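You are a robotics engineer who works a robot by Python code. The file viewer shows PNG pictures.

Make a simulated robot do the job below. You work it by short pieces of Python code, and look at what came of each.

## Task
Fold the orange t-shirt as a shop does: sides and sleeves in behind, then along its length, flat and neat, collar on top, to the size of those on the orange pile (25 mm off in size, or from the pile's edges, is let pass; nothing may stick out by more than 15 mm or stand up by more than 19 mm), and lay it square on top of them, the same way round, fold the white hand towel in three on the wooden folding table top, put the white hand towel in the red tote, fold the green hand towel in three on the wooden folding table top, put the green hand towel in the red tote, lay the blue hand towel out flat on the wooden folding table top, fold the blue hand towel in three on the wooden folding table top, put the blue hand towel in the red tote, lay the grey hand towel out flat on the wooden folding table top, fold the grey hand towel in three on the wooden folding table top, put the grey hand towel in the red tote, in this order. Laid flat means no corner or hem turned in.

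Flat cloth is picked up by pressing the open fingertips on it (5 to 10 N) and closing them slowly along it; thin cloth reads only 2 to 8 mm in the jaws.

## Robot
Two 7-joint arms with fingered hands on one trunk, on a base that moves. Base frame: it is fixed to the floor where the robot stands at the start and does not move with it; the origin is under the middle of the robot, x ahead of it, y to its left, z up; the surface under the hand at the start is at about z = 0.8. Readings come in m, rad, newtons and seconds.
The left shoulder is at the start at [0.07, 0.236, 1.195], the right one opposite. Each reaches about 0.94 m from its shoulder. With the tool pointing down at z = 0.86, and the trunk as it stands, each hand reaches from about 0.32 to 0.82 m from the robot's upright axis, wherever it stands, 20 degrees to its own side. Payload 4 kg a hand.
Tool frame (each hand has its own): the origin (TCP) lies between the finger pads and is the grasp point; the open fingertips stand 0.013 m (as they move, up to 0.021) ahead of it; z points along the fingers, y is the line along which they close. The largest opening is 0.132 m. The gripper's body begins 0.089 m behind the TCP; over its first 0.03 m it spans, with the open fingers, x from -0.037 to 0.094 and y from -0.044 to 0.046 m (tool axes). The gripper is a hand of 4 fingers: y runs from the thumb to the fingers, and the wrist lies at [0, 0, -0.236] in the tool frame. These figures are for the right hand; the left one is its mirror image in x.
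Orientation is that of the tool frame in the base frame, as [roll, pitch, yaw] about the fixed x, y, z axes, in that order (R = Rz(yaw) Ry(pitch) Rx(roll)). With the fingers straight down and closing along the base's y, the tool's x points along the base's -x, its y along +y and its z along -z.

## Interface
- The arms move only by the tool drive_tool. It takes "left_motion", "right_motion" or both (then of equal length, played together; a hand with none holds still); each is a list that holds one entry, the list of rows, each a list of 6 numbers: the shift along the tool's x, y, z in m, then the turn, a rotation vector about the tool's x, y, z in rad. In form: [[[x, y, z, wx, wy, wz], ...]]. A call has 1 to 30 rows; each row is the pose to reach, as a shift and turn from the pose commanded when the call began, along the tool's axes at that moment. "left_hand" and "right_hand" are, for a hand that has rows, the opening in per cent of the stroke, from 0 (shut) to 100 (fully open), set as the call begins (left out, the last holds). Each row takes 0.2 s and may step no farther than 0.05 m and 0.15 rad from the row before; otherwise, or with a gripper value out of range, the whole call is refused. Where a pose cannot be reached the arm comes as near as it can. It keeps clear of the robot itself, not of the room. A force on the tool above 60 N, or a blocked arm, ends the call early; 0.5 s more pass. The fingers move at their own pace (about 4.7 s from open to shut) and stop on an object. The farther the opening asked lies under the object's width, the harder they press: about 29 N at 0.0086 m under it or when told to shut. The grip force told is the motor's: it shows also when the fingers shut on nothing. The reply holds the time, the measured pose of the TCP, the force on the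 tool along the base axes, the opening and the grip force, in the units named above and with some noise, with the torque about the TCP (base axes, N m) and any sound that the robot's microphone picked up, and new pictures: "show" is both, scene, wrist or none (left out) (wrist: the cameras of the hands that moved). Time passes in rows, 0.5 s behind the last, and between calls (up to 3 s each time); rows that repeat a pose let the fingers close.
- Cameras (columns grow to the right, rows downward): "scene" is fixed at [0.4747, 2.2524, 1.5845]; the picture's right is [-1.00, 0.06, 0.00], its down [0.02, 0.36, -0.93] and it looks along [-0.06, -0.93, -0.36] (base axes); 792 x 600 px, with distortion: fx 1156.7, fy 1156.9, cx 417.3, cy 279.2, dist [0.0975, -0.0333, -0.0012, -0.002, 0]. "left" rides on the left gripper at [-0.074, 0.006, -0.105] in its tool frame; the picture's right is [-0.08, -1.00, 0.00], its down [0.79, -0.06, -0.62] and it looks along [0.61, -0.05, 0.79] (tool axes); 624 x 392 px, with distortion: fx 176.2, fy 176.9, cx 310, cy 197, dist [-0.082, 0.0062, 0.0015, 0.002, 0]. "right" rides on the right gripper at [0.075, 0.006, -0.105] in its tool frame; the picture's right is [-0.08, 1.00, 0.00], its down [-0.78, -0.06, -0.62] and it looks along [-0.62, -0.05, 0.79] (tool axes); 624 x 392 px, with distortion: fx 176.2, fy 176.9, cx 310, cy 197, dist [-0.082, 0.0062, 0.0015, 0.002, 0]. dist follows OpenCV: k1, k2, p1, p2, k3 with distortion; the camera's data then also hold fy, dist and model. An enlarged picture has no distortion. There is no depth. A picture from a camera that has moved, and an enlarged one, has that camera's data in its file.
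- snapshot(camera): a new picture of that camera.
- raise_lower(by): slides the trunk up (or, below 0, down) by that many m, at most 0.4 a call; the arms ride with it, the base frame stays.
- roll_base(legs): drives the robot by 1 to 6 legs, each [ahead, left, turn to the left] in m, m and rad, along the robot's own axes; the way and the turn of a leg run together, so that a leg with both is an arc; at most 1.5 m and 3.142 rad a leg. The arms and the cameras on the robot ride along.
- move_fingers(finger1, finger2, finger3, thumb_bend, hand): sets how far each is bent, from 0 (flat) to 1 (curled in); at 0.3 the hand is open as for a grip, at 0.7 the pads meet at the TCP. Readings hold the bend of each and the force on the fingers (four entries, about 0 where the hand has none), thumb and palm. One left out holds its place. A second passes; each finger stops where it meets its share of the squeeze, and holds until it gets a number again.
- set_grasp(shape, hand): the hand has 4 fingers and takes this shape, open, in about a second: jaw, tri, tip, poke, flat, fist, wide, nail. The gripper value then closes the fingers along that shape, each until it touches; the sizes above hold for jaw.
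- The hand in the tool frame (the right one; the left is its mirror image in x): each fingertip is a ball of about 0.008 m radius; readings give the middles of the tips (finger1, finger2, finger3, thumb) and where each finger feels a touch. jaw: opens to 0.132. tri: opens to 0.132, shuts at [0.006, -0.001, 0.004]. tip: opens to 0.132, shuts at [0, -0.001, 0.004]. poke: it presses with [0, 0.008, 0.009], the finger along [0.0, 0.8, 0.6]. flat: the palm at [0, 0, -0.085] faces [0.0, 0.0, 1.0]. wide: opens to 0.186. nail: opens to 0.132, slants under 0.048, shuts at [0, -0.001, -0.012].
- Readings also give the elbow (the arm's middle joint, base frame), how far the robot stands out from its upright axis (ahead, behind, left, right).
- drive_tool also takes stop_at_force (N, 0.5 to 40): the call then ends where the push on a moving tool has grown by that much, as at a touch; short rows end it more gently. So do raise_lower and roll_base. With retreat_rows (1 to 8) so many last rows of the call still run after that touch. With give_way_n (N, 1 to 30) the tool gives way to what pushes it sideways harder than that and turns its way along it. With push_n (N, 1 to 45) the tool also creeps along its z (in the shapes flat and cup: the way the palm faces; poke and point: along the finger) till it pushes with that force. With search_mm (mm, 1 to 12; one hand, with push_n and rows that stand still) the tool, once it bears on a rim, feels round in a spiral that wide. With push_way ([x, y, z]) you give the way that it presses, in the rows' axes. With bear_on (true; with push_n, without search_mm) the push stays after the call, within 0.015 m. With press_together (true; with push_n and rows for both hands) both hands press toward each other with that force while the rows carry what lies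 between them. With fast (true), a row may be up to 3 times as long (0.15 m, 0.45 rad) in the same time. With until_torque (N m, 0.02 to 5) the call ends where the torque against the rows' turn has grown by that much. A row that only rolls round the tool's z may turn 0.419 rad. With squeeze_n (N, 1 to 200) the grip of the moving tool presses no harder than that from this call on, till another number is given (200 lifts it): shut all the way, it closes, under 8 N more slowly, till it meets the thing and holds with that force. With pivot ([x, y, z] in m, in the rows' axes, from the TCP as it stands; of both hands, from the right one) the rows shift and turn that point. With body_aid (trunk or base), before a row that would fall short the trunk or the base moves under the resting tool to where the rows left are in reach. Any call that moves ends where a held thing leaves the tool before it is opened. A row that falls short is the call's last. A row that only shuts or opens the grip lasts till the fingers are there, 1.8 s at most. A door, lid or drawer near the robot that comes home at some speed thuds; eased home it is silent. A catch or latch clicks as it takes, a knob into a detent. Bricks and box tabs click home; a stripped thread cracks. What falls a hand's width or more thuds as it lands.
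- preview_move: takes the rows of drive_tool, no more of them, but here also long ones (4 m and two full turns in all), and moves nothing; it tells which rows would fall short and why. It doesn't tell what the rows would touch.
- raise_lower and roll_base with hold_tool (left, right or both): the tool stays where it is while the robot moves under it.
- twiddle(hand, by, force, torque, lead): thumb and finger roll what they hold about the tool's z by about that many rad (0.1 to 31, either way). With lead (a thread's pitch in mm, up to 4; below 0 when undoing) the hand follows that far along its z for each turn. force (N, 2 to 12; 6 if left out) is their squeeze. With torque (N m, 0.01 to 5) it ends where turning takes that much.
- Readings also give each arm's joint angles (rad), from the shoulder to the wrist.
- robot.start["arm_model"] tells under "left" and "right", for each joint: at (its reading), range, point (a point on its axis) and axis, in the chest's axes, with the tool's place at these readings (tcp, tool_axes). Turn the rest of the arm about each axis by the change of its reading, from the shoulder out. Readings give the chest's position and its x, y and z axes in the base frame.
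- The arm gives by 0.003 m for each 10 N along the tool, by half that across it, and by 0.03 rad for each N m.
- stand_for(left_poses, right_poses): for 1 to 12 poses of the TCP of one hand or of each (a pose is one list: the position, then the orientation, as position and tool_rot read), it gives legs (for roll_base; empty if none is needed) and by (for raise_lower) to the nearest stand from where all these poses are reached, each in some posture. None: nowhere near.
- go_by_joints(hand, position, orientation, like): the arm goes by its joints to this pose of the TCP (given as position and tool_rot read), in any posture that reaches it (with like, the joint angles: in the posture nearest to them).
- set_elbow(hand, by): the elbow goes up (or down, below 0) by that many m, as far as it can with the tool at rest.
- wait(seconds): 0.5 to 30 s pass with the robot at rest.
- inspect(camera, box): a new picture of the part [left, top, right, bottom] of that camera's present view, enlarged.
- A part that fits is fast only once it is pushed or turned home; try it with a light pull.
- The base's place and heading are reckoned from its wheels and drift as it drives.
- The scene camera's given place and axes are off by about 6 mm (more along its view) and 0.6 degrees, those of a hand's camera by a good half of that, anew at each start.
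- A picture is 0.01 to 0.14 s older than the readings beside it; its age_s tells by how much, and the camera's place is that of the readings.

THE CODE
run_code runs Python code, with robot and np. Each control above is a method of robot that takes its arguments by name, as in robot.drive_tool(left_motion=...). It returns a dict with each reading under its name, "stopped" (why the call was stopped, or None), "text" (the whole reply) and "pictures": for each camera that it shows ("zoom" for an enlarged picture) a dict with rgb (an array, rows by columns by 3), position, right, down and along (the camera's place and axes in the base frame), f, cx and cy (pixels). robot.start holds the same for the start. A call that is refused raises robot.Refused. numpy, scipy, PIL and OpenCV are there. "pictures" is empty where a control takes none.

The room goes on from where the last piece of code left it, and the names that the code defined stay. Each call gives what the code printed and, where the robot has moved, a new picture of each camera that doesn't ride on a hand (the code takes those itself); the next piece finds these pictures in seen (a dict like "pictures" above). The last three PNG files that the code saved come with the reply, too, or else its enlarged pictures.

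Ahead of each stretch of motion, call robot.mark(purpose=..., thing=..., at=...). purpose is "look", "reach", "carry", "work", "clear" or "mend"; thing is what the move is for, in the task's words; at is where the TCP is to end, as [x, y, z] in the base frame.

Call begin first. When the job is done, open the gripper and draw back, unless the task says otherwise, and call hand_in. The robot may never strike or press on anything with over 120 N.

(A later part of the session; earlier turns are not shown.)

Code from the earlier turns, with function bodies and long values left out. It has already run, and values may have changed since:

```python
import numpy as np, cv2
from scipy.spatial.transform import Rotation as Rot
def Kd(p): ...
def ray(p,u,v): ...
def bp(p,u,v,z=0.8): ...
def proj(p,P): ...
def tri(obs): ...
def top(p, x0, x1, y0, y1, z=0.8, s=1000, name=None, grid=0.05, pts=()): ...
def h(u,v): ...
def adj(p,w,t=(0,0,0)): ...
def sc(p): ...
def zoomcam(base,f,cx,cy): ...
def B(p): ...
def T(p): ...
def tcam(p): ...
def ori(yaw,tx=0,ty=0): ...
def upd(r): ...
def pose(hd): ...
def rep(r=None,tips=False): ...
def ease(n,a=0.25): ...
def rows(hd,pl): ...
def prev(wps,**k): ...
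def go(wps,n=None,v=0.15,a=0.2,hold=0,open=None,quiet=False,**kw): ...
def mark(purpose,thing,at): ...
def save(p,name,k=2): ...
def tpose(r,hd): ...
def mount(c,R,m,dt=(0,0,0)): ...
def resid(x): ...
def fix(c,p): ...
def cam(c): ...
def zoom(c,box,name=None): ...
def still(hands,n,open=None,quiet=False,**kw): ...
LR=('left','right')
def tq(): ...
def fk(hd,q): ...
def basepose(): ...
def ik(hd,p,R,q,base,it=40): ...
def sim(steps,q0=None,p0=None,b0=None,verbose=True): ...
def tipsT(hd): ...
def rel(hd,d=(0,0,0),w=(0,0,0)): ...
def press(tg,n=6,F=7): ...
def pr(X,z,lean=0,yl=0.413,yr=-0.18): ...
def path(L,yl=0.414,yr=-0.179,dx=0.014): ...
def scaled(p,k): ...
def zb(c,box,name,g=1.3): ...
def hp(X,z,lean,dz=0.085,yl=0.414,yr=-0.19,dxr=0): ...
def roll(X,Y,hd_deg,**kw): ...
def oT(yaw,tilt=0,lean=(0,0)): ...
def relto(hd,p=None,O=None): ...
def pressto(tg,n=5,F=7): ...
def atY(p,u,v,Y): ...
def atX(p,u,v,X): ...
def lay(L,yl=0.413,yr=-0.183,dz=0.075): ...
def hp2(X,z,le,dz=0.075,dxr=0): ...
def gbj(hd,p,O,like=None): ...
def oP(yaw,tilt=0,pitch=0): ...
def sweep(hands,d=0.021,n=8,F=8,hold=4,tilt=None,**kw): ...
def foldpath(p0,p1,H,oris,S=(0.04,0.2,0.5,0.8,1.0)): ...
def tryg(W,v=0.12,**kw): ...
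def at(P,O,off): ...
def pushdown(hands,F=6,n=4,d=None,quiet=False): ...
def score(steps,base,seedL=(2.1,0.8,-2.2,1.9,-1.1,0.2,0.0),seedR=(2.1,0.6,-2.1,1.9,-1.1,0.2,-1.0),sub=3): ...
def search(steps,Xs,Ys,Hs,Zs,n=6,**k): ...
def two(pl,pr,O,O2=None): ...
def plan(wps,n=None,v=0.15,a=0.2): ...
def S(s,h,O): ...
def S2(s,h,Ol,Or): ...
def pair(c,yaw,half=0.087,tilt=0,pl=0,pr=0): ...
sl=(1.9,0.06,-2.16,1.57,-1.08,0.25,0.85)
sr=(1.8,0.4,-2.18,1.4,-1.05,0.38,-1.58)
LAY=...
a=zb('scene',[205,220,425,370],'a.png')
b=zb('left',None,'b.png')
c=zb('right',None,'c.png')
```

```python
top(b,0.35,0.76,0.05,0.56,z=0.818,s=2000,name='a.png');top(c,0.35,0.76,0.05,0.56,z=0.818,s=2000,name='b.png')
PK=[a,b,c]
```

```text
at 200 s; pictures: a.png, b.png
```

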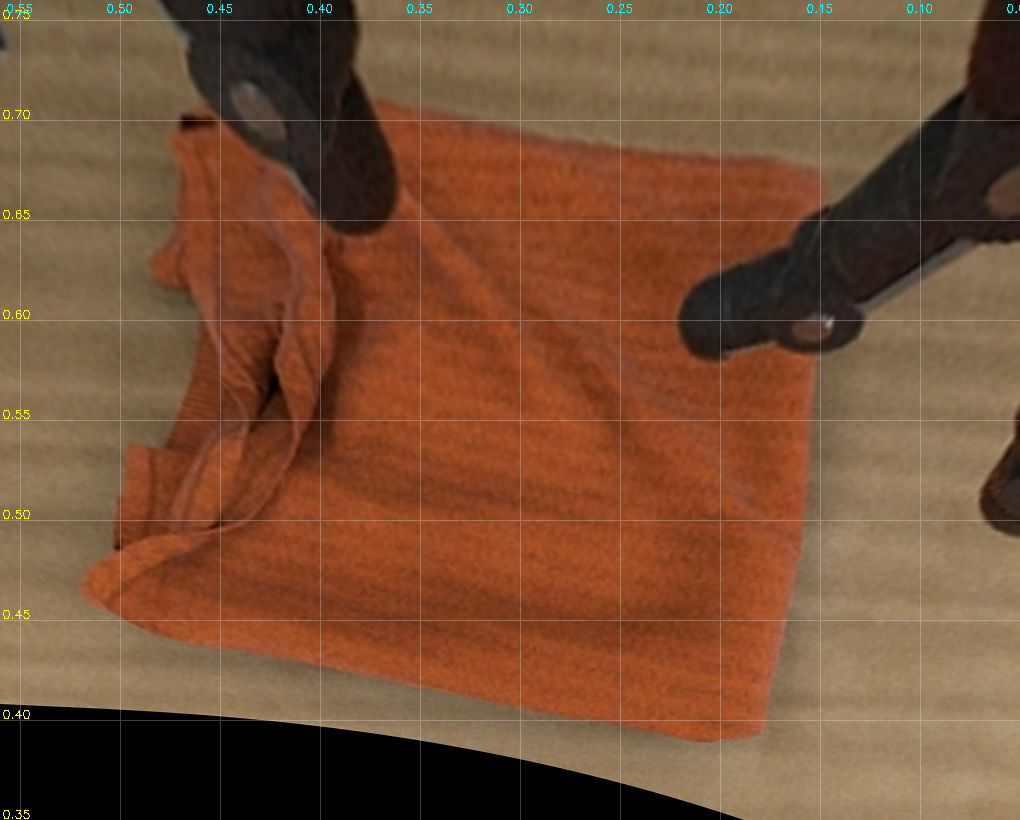

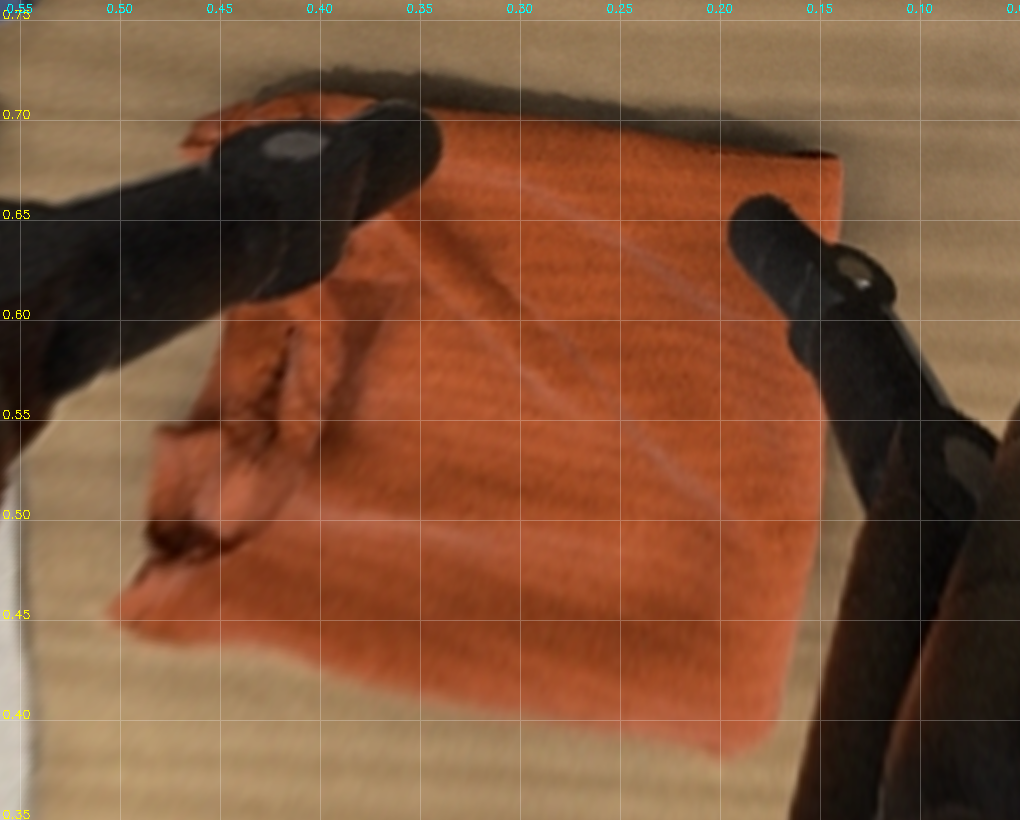

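```python
mark('reach','orange t-shirt',[0.449,0.186,0.818])
O=oP(173,4.5)
r=tryg({'left':[((0.46,0.20,0.91),O),((0.449,0.186,0.853),O)],'right':[((0.645,0.175,0.91),O),((0.627,0.167,0.853),O)]},v=0.14)
b=zb('left',None,'b.png');c=zb('right',None,'c.png')
for hd in LR: print(hd,np.round(tipsT(hd),3).tolist())
```

```text
t 202.9 stopped None base [0.0109, 0.0786, 0.444] chest z 1.3293
  left [0.4487 0.1866 0.8527] z [ 0.    0.08 -1.  ] y [-0.12 -0.99 -0.08] F [0.  0.3 0.6] w 0.0598 g 0.2 ff [0.0, 0.1, 0.0, 0.0, 0.1, 0.0] q [ 1.61 -0.12 -2.17  1.56 -1.04  0.02  1.21] elb [0.35 0.38 1.33]
  right [0.628  0.1683 0.8528] z [ 0.01  0.08 -1.  ] y [-0.12 -0.99 -0.08] F [0.  0.2 0.3] w 0.0596 g 0.0 ff [0.0, 0.0, 0.1, 0.0, 0.0, 0.0] q [ 1.57  0.3  -2.16  1.29 -0.92  0.15 -1.62] elb [ 0.51 -0.08  1.31]
left [[0.414, 0.087, 0.857], [0.444, 0.15, 0.845], [0.459, 0.082, 0.857], [0.453, 0.225, 0.853]]
right [[0.639, 0.063, 0.857], [0.623, 0.131, 0.845], [0.592, 0.068, 0.857], [0.633, 0.207, 0.852]]
at 203 s; pictures: scene, b.png, c.png
```

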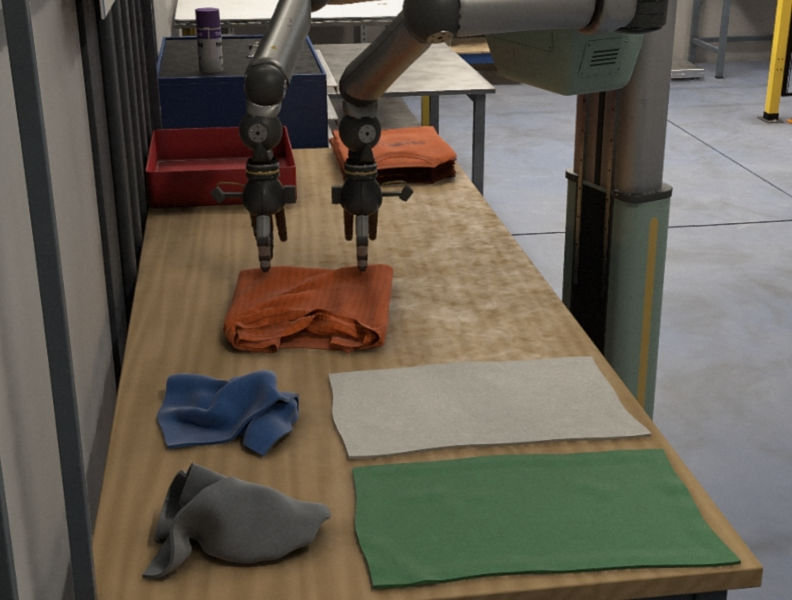

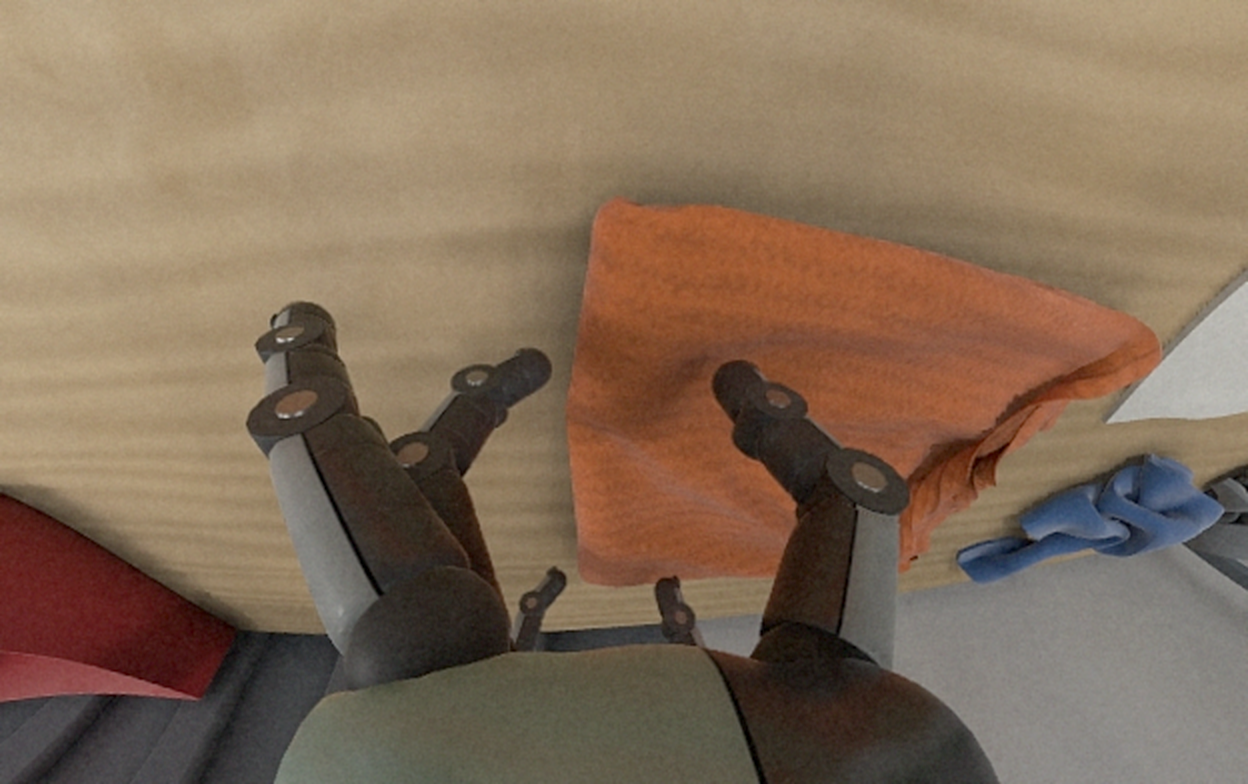

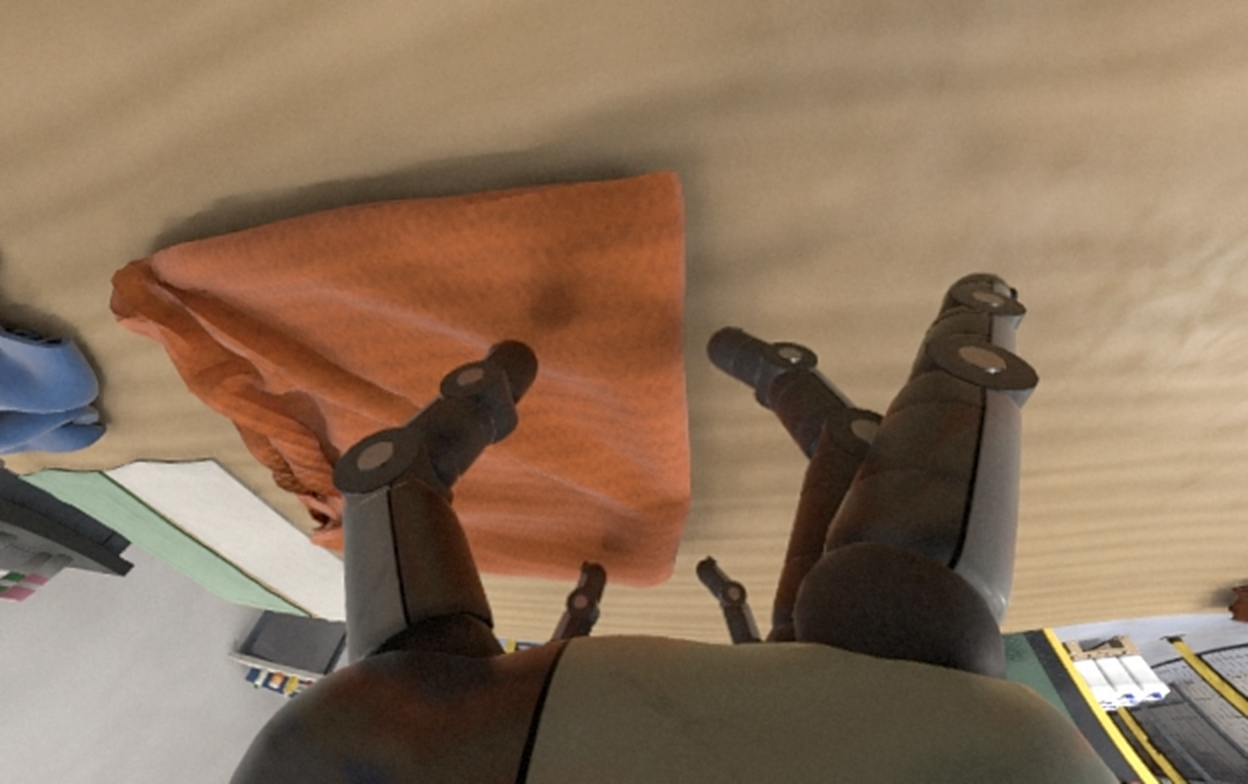

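```python
print('L',[bp(b,u,v,0.815).round(3).tolist() for u,v in [(600,205),(590,250),(582,310),(572,370),(567,420),(578,570)]])
print('R',[bp(c,u,v,0.813).round(3).tolist() for u,v in [(678,174),(685,230),(685,300),(686,380),(690,480),(672,578)]])
```

```text
L [[0.396, 0.181, 0.815], [0.412, 0.176, 0.815], [0.437, 0.17, 0.815], [0.468, 0.162, 0.815], [0.499, 0.156, 0.815], [0.67, 0.142, 0.815]]
R [[0.678, 0.14, 0.813], [0.658, 0.14, 0.813], [0.63, 0.143, 0.813], [0.588, 0.146, 0.813], [0.509, 0.15, 0.813], [0.37, 0.176, 0.813]]
at 203 s; pictures: none, as the robot has not moved
```

```python
O=oP(173,4.5)
go({'left':[((0.448,0.187,0.823),O)],'right':[((0.626,0.164,0.823),O)]},v=0.06,quiet=True)
pressto({'left':(None,O),'right':(None,O)},n=6,F=8)
a=zb('left',[215,110,405,250],'a.png');b=zb('right',[215,105,405,245],'b.png')
```

```text
t 205.5 stopped None base [0.0109, 0.0786, 0.444] chest z 1.3285
  left [0.4483 0.1877 0.8188] z [ 0.01  0.08 -1.  ] y [-0.12 -0.99 -0.08] F [-0.2 -0.6  7.2] w 0.0594 g 0.0 ff [0.1, 1.5, 0.1, 0.0, 0.0, 0.0] q [ 1.52 -0.13 -2.18  1.48 -1.04 -0.04  1.16] elb [0.35 0.37 1.29]
  right [0.6255 0.1641 0.8173] z [ 0.01  0.08 -1.  ] y [-0.12 -0.99 -0.08] F [-1.1 -0.6  7.3] w 0.0596 g 0.0 ff [0.0, 2.9, 0.0, 0.0, 0.0, 0.1] q [ 1.5   0.28 -2.18  1.23 -0.87  0.14 -1.65] elb [ 0.51 -0.07  1.29]
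   left tool torque [ 0.13 -0.07 -0.03] tool F [-0.1  0.  -7.2]
   right tool torque [0.01 0.   0.03] tool F [-1.   0.1 -7.3]
at 206 s; pictures: scene, a.png, b.png
```

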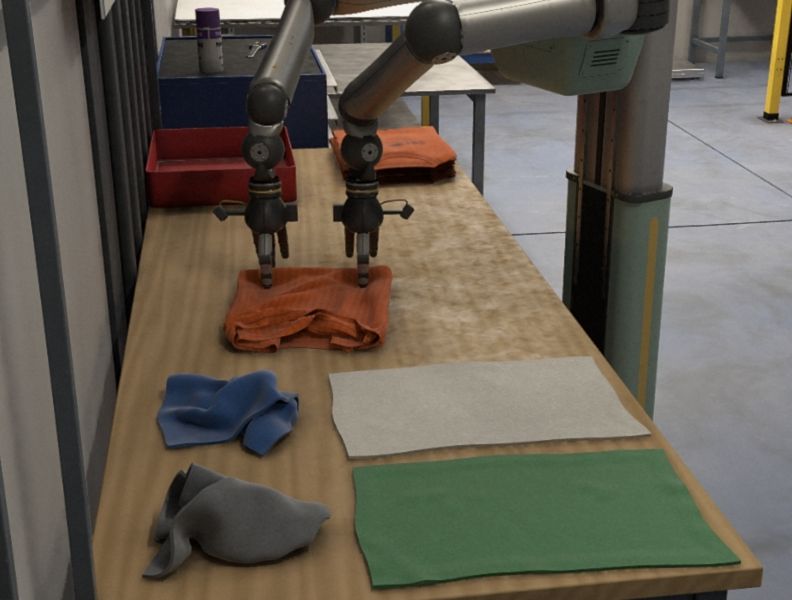

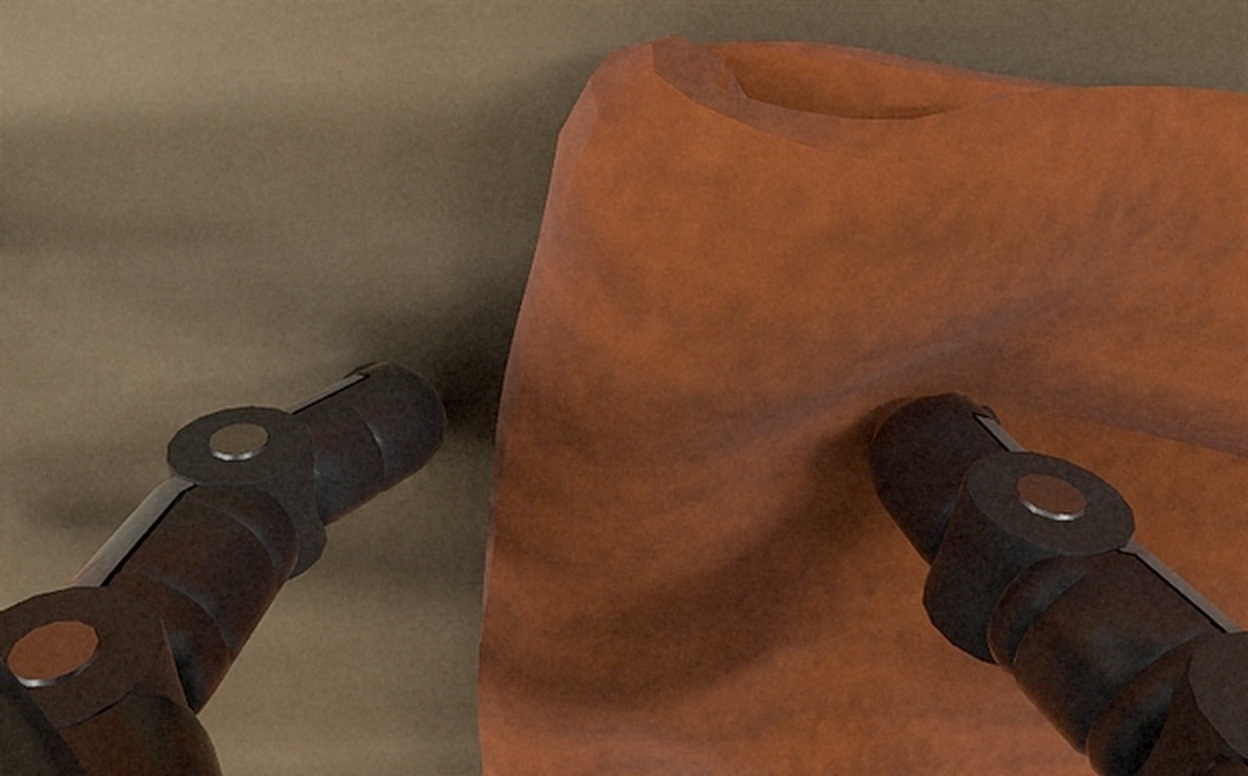

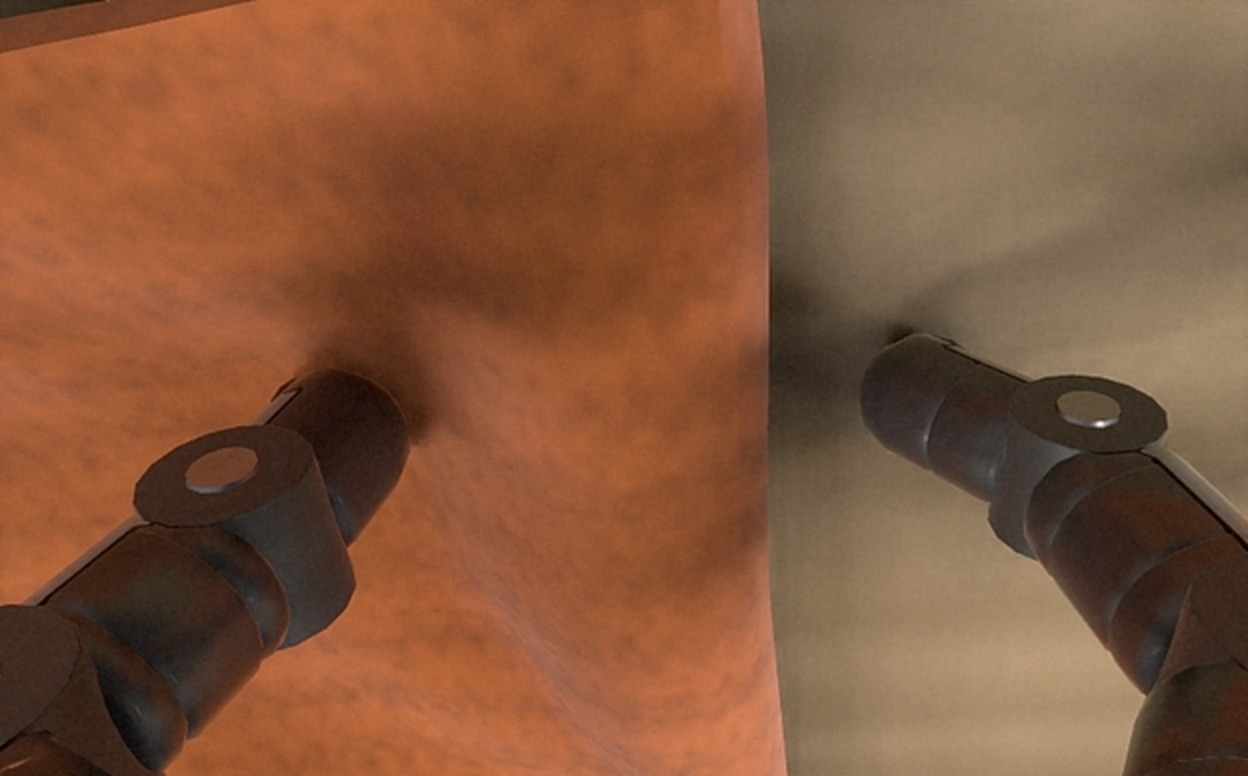

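```python
def sweep2(hands,d=0.028,n=10,F=8,hold=4,t0=0.4,t1=3.3,nt=7,**kw):
    args={}
    for hd in hands:
        R=pose(hd)[1];y=R.apply([0,1,0]);y[2]=0;y/=np.linalg.norm(y);dd=d[hd] if isinstance(d,dict) else d
        a0=t0[hd] if isinstance(t0,dict) else t0;a1=t1[hd] if isinstance(t1,dict) else t1
        rw=[rel(hd,-y*dd*min(1,(i+1.5)/n))[:3]+[float(np.radians(a0+(a1-a0)*min(1,(i+1)/nt))),0,0] for i in range(n)];args[hd+'_motion']=[rw+[rw[-1]]*hold];args[hd+'_hand']=0
    r=upd(robot.drive_tool(**args,push_n=F,**kw));rep(tips=True);return r
r=sweep2(LR,d=0.027,n=11,t0={'left':0.5,'right':0.1},t1={'left':3.3,'right':3.0})
a=zb('left',[215,110,405,250],'a.png');b=zb('right',[215,105,405,245],'b.png');c=zb('scene',[205,220,425,370],'c.png')
```

```text
t 209.7 stopped None base [0.0109, 0.0787, 0.444] chest z 1.3285
  left [0.4518 0.2142 0.8198] z [ 0.02  0.13 -0.99] y [-0.12 -0.98 -0.13] F [0.8 0.4 9.3] w 0.0143 g 28.7 ff [1.2, 0.0, 1.9, 0.1, 0.0, 0.0] q [ 1.53 -0.11 -2.2   1.49 -1.07 -0.05  1.15] elb [0.35 0.38 1.3 ]
    tips [[-0.0231, 0.0849, 0.0001], [0.0, 0.0118, 0.0033], [0.0228, 0.084, 0.0011], [-0.0002, -0.0119, 0.0013]] [0.19, 0.69, 0.21, 0.66]
  right [0.629  0.1924 0.8185] z [ 0.02  0.14 -0.99] y [-0.12 -0.98 -0.14] F [-0.2  0.6  7.1] w 0.0084 g 29.0 ff [0.1, 0.0, 0.1, 0.1, 0.0, 0.0] q [ 1.49  0.26 -2.15  1.19 -0.83  0.15 -1.65] elb [ 0.51 -0.06  1.28]
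    tips [[0.0224, 0.0921, -0.0029], [0.0003, 0.0118, 0.0047], [-0.0226, 0.0915, -0.0032], [-0.0002, -0.01, 0.0026]] [0.12, 0.68, 0.11, 0.68]
at 210 s; pictures: scene, a.png, b.png, c.png
```

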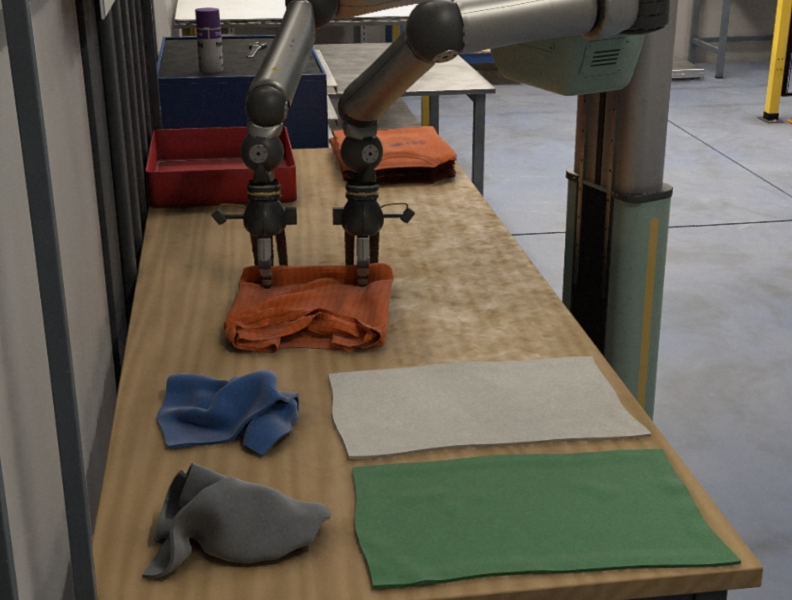

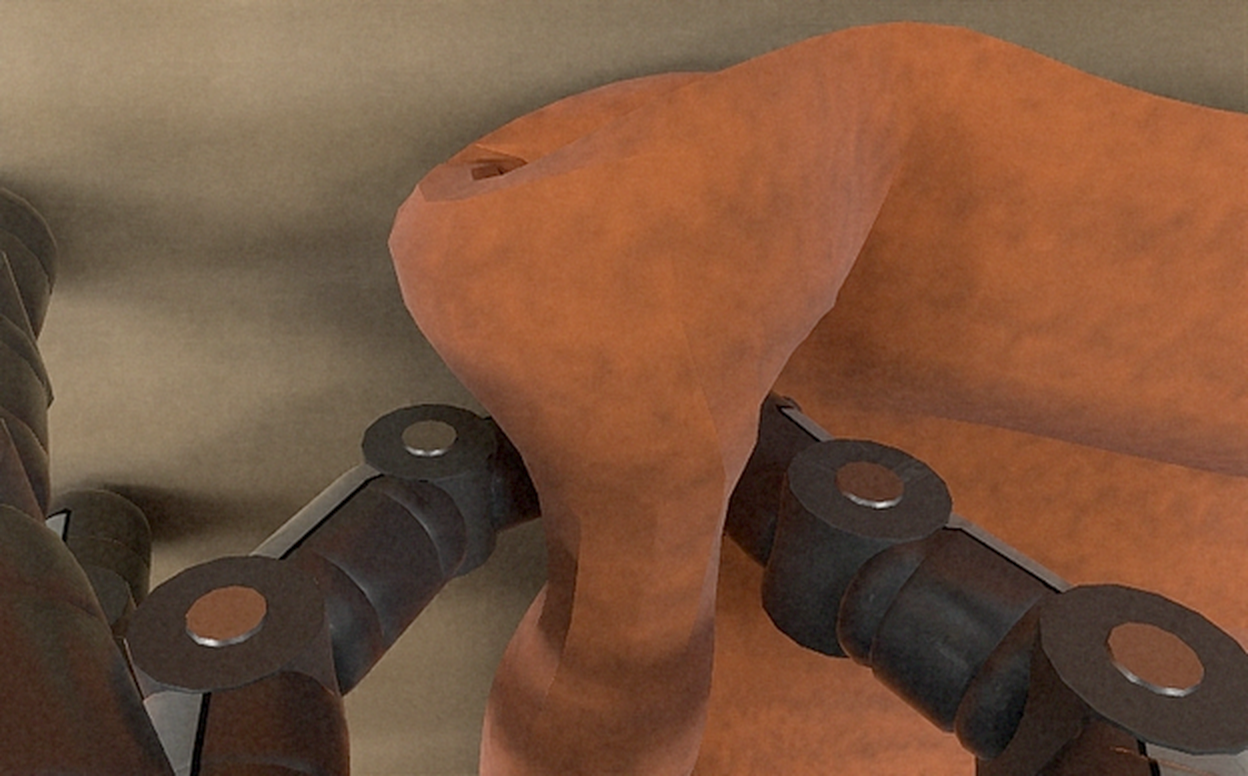

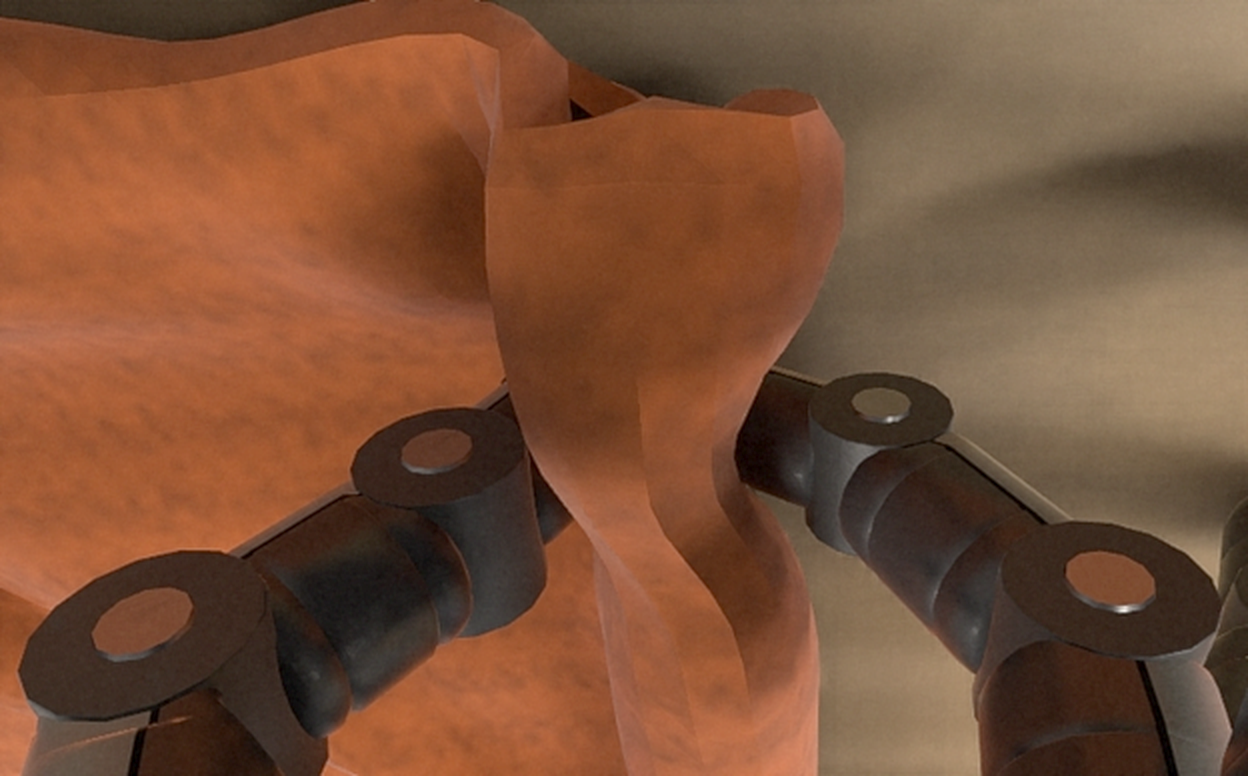

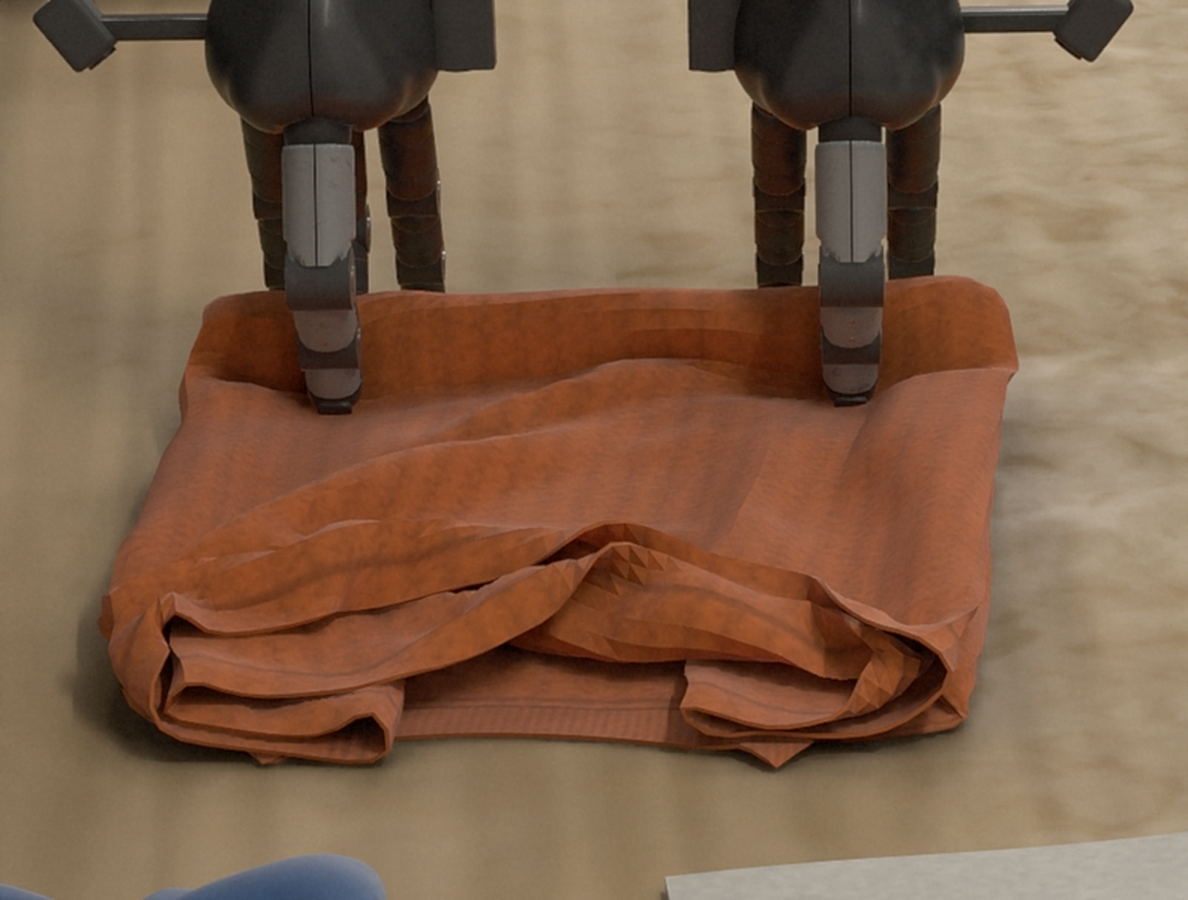

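```python
pl0,pr0=pose('left')[0],pose('right')[0];HALF=np.linalg.norm((pr0-pl0)[:2])/2;print(HALF,np.degrees(np.arctan2(*(pr0-pl0)[1::-1])))
def PW(*ps): return {h:[p[h] for p in ps] for h in LR}
mark('carry','orange t-shirt',[0.40,0.22,1.19])
W=PW(pair((0.54,0.206,0.85),173,HALF,4),pair((0.535,0.235,0.97),173,HALF,0),pair((0.50,0.22,1.19),170,HALF+0.001,0,pl=4,pr=4))
r=tryg(W,v=0.12)
a=zb('scene',[190,20,470,370],'a.png');b=zb('left',None,'b.png');c=zb('right',None,'c.png')
```

```text
0.08929083099624509 -6.982789218274354
t 214.9 stopped None base [0.0109, 0.0786, 0.444] chest z 1.3287
  left [0.4103 0.2357 1.1867] z [ 0.07 -0.01 -1.  ] y [-0.17 -0.98 -0.  ] F [ 0.7  0.3 -0.3] w 0.0136 g 28.8 ff [0.1, 0.1, 0.0, 0.0, 0.0, 0.0] q [ 2.3   0.29 -1.82  2.04 -1.2   0.54  1.25] elb [0.22 0.48 1.55]
  right [0.5897 0.2047 1.1866] z [ 0.06 -0.02 -1.  ] y [-0.17 -0.99  0.01] F [-0.1  0.6 -0.8] w 0.0081 g 29.1 ff [0.1, 0.0, 0.0, 0.0, 0.1, 0.0] q [ 2.24  0.18 -2.1   1.47 -1.27  0.63 -1.41] elb [ 0.44 -0.06  1.53]
at 216 s; pictures: scene, a.png, b.png, c.png
```

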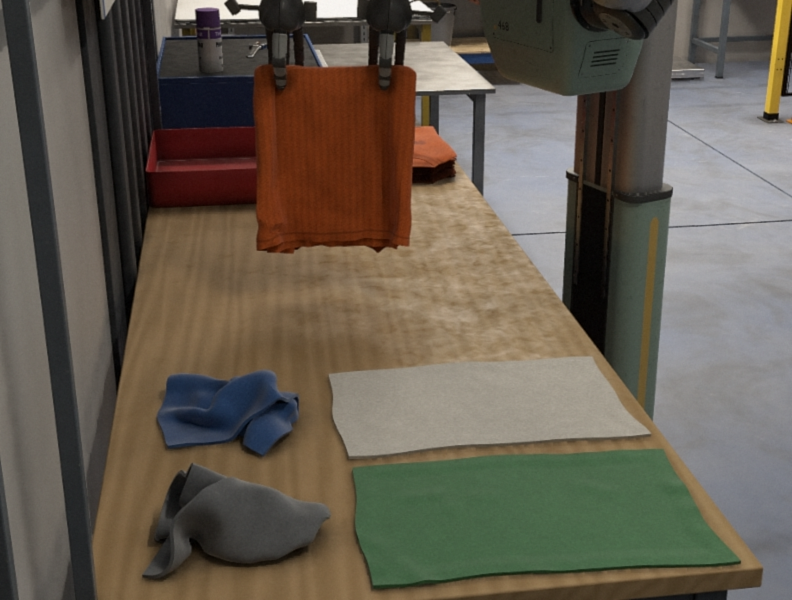

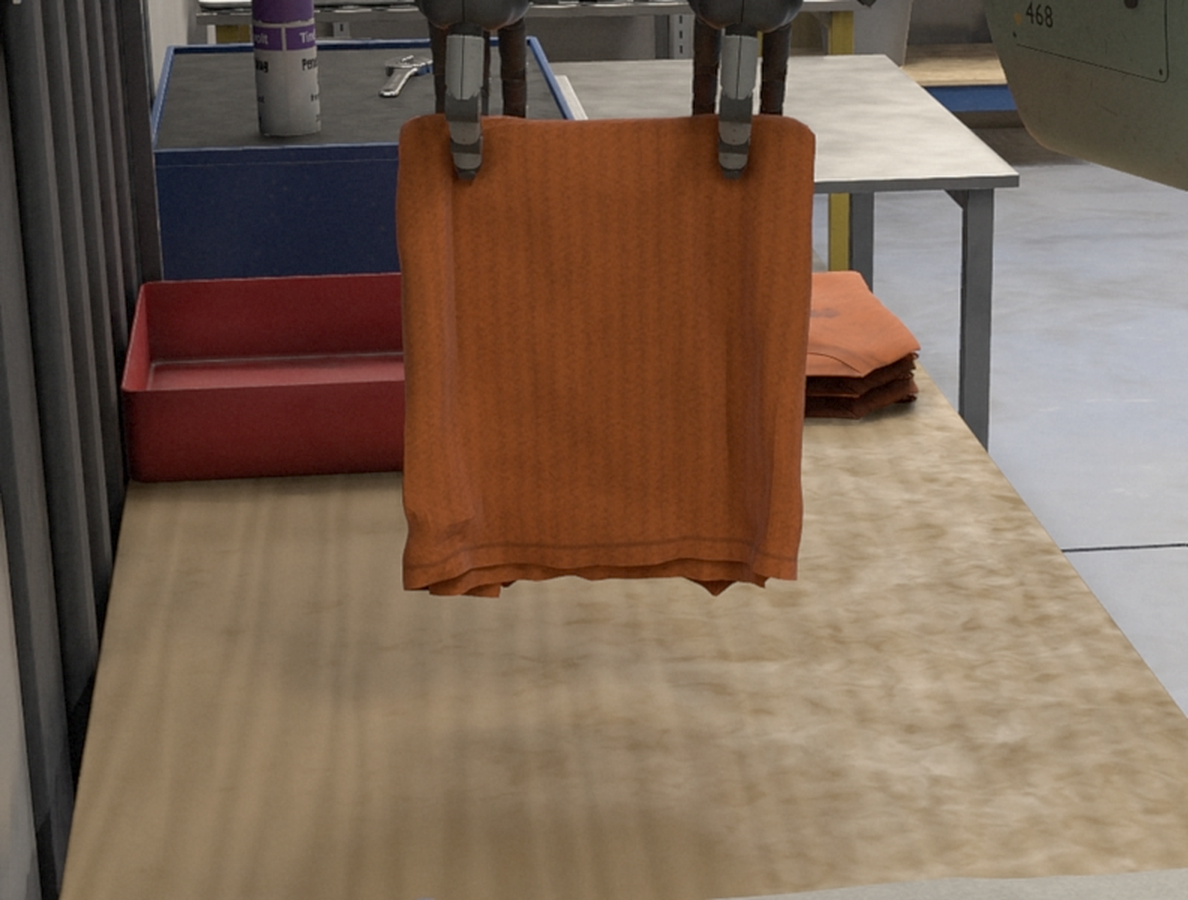

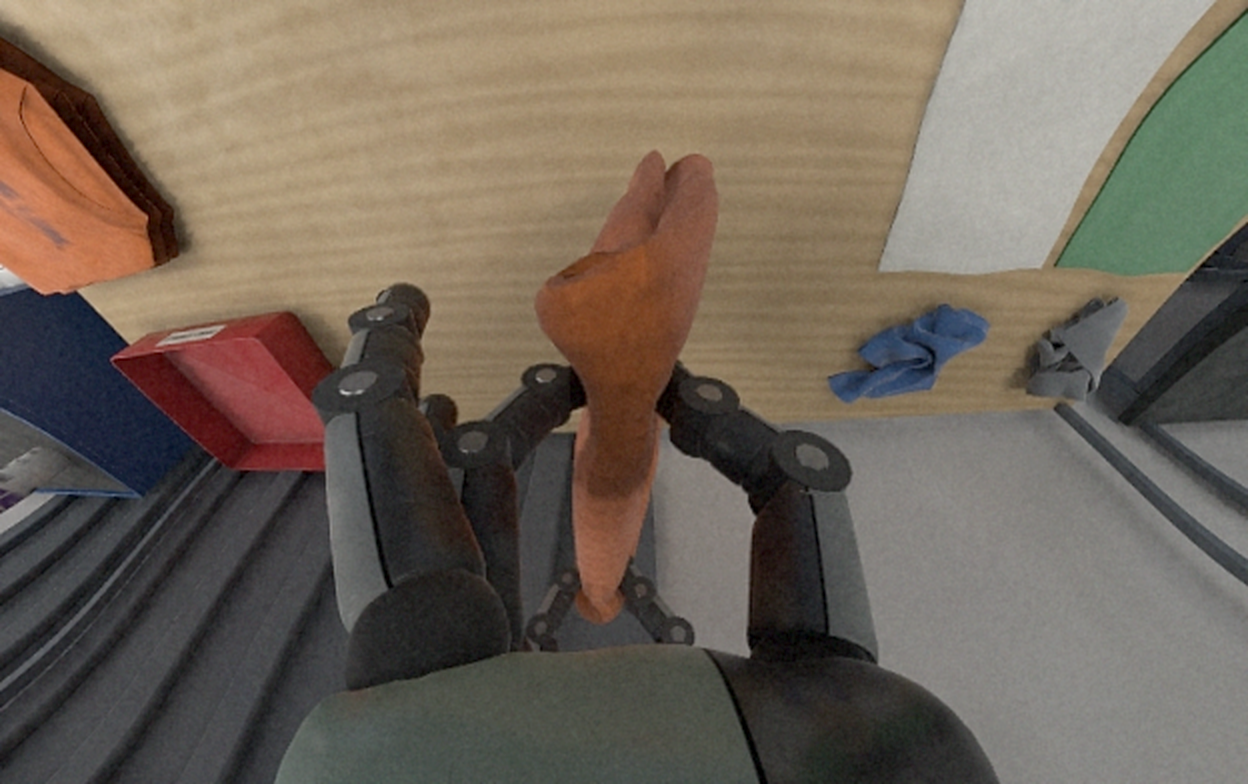

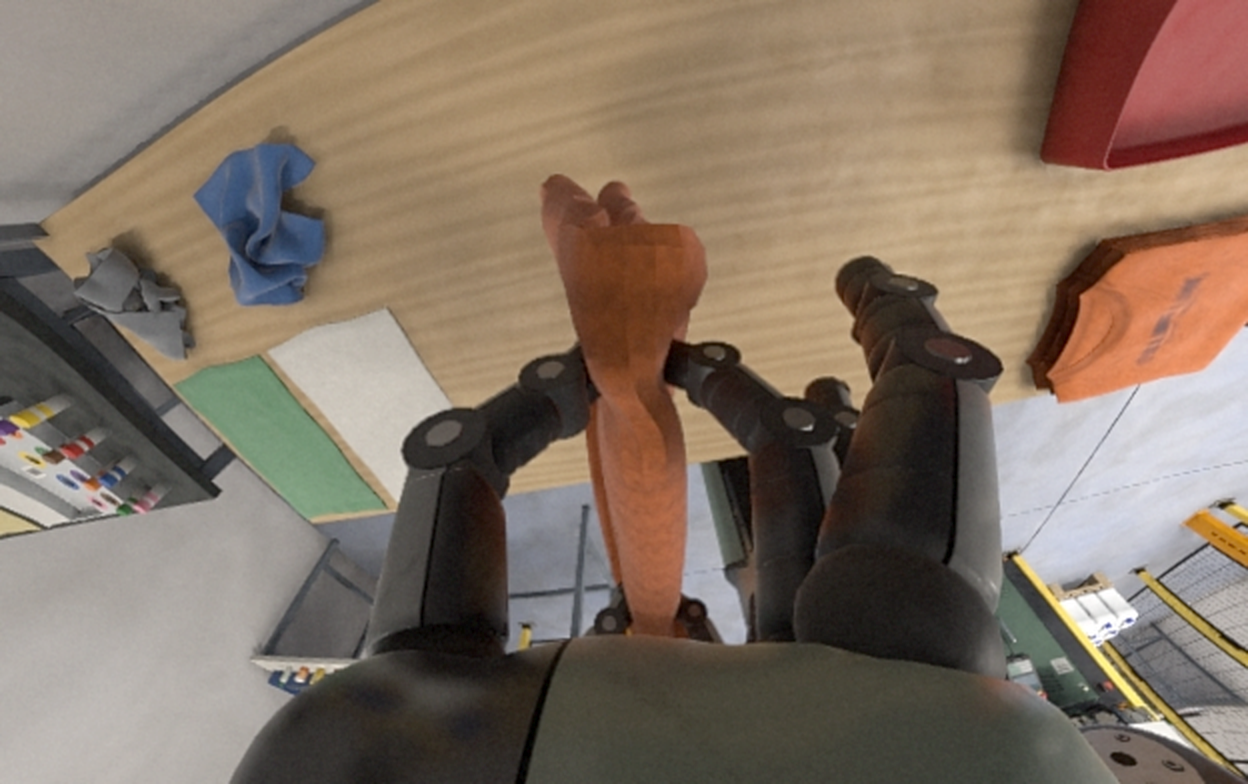

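```python
for nm,(u,v),Y in [('thumbR',(467,178),0.215),('thumbL',(734,178),0.245),('topmid',(600,120),0.22),('top far',(399,135),0.195),('top near',(815,135),0.245),('hem far',(404,589),0.215),('hem near',(797,579),0.26),('collar near',(716,596),0.22),('flap far',(498,597),0.21),('hem mid',(610,562),0.24)]:
    print(nm,atY(a,u,v,Y).round(3))
print(basepose())
def steps_turn(c0,c1,y0,y1,k=4,**kw):
    return [pair(np.array(c0)+(np.array(c1)-np.array(c0))*f,y0+(y1-y0)*f,HALF,**kw) for f in np.linspace(0,1,k+1)[1:]]
```

```text
thumbR [0.586 0.215 1.175]
thumbL [0.411 0.245 1.176]
topmid [0.497 0.22  1.212]
top far [0.63  0.195 1.201]
top near [0.357 0.245 1.203]
hem far [0.641 0.215 0.888]
hem near [0.37  0.26  0.897]
collar near [0.422 0.22  0.873]
flap far [0.575 0.21  0.877]
hem mid [0.499 0.24  0.909]
[ 0.0180463  0.0772729 20.1893261  1.3287   ]
at 216 s; pictures: none, as the robot has not moved
```

```python
LAY=[pair((0.268,-0.41,1.19),0,HALF),pair((0.268,-0.58,1.03),0,HALF,tilt=-5),pair((0.268,-0.75,0.885),0,HALF,tilt=-12),pair((0.268,-0.82,0.885),0,HALF,tilt=5)]
sL=(2.1,0.5,-2.1,1.5,-1.2,0.4,-1.5);sR=(2.1,0.1,-1.8,1.9,-1.2,0.4,1.2)
print('all');res=search(LAY,[-0.12,-0.16,-0.2],[-0.38,-0.44,-0.5,-0.56],[-15,-25,-35,-45],[1.26,1.33],n=8,seedL=sL,seedR=sR)
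print('first half');res=search(LAY[:2],[-0.14,-0.2,-0.26],[-0.25,-0.35,-0.45],[-15,-25,-35],[1.33],n=5,seedL=sL,seedR=sR)
print('second half');res=search(LAY[1:],[-0.14,-0.2],[-0.45,-0.52,-0.6],[-15,-25,-35],[1.2,1.33],n=5,seedL=sL,seedR=sR)
```

```text
all
[0.    0.031 0.135] (-0.12, -0.5, -25, 1.26) {'left': [1.8, -0.2, -2.2, 1.2, -0.9, 0.4, -1.2], 'right': [1.9, 0.5, -2.2, 2.2, -1.1, -0.1, 1.2]}
[0.    0.023 0.136] (-0.12, -0.44, -35, 1.26) {'left': [1.8, -0.1, -2.2, 1.2, -0.9, 0.4, -1.2], 'right': [1.9, 0.4, -2.2, 2.0, -1.1, 0.0, 0.9]}
[0.    0.021 0.141] (-0.12, -0.38, -45, 1.33) {'left': [1.6, -0.0, -2.3, 0.9, -0.9, 0.4, -1.2], 'right': [1.8, 0.2, -2.3, 1.6, -0.9, 0.1, 0.6]}
[0.    0.02  0.137] (-0.12, -0.5, -25, 1.33) {'left': [1.6, -0.2, -2.2, 1.1, -0.9, 0.3, -1.3], 'right': [1.8, 0.4, -2.3, 2.1, -1.0, -0.2, 1.1]}
[0.    0.02  0.141] (-0.12, -0.44, -35, 1.33) {'left': [1.6, -0.1, -2.2, 1.0, -0.9, 0.3, -1.3], 'right': [1.8, 0.3, -2.3, 1.9, -1.0, -0.1, 0.9]}
[0.    0.02  0.126] (-0.12, -0.56, -15, 1.26) {'left': [1.8, -0.2, -2.1, 1.3, -0.9, 0.4, -1.3], 'right': [1.9, 0.5, -2.2, 2.3, -1.1, -0.1, 1.4]}
[0.    0.02  0.134] (-0.16, -0.38, -45, 1.33) {'left': [1.5, -0.0, -2.2, 0.8, -1.0, 0.4, -1.4], 'right': [1.8, 0.0, -2.4, 1.5, -0.8, 0.2, 0.7]}
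[0.    0.02  0.136] (-0.16, -0.44, -35, 1.26) {'left': [1.7, -0.1, -2.3, 1.0, -0.9, 0.5, -1.3], 'right': [1.9, 0.3, -2.2, 1.8, -1.0, 0.1, 0.9]}
first half
[0.    0.136 0.126] (-0.26, -0.45, -15, 1.33) {'left': [1.9, -0.1, -2.3, 1.0, -1.2, 0.6, -1.8], 'right': [1.9, 0.3, -2.0, 1.9, -1.1, 0.3, 1.4]}
[0.    0.134 0.141] (-0.2, -0.45, -15, 1.33) {'left': [1.9, -0.0, -2.2, 1.3, -1.2, 0.5, -1.6], 'right': [1.9, 0.3, -2.0, 2.1, -1.1, 0.2, 1.5]}
[0.    0.127 0.151] (-0.14, -0.45, -15, 1.33) {'left': [2.0, 0.0, -2.1, 1.6, -1.1, 0.4, -1.4], 'right': [1.9, 0.4, -1.9, 2.3, -1.1, 0.1, 1.7]}
[0.    0.116 0.12 ] (-0.26, -0.35, -25, 1.33) {'left': [1.8, -0.2, -2.4, 0.8, -1.2, 0.7, -1.7], 'right': [2.0, 0.2, -2.1, 1.7, -1.0, 0.3, 1.1]}
[0.    0.115 0.145] (-0.2, -0.35, -25, 1.33) {'left': [1.9, -0.1, -2.2, 1.1, -1.2, 0.6, -1.5], 'right': [2.0, 0.4, -2.0, 2.0, -1.1, 0.3, 1.2]}
second half
[0.    0.216 0.157] (-0.14, -0.52, -35, 1.33) {'left': [1.6, 0.2, -2.1, 1.3, -0.9, 0.2, -1.3], 'right': [1.7, 0.2, -2.2, 1.9, -1.0, -0.1, 1.0]}
[0.    0.215 0.145] (-0.14, -0.45, -35, 1.33) {'left': [1.6, -0.1, -2.2, 1.0, -1.0, 0.3, -1.4], 'right': [1.7, 0.3, -2.2, 1.8, -1.0, -0.0, 0.9]}
[0.    0.18  0.142] (-0.14, -0.52, -25, 1.33) {'left': [1.6, -0.1, -2.1, 1.1, -1.0, 0.3, -1.4], 'right': [1.7, 0.4, -2.2, 2.0, -1.0, -0.2, 1.1]}
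[0.    0.176 0.137] (-0.14, -0.6, -15, 1.33) {'left': [1.6, -0.1, -2.1, 1.2, -1.0, 0.2, -1.5], 'right': [1.7, 0.3, -2.2, 2.1, -1.1, -0.2, 1.4]}
[0.    0.168 0.152] (-0.14, -0.6, -25, 1.33) {'left': [1.6, 0.1, -2.1, 1.4, -0.9, 0.1, -1.4], 'right': [1.7, 0.1, -2.2, 2.0, -1.0, -0.1, 1.4]}
at 216 s; pictures: none, as the robot has not moved
```

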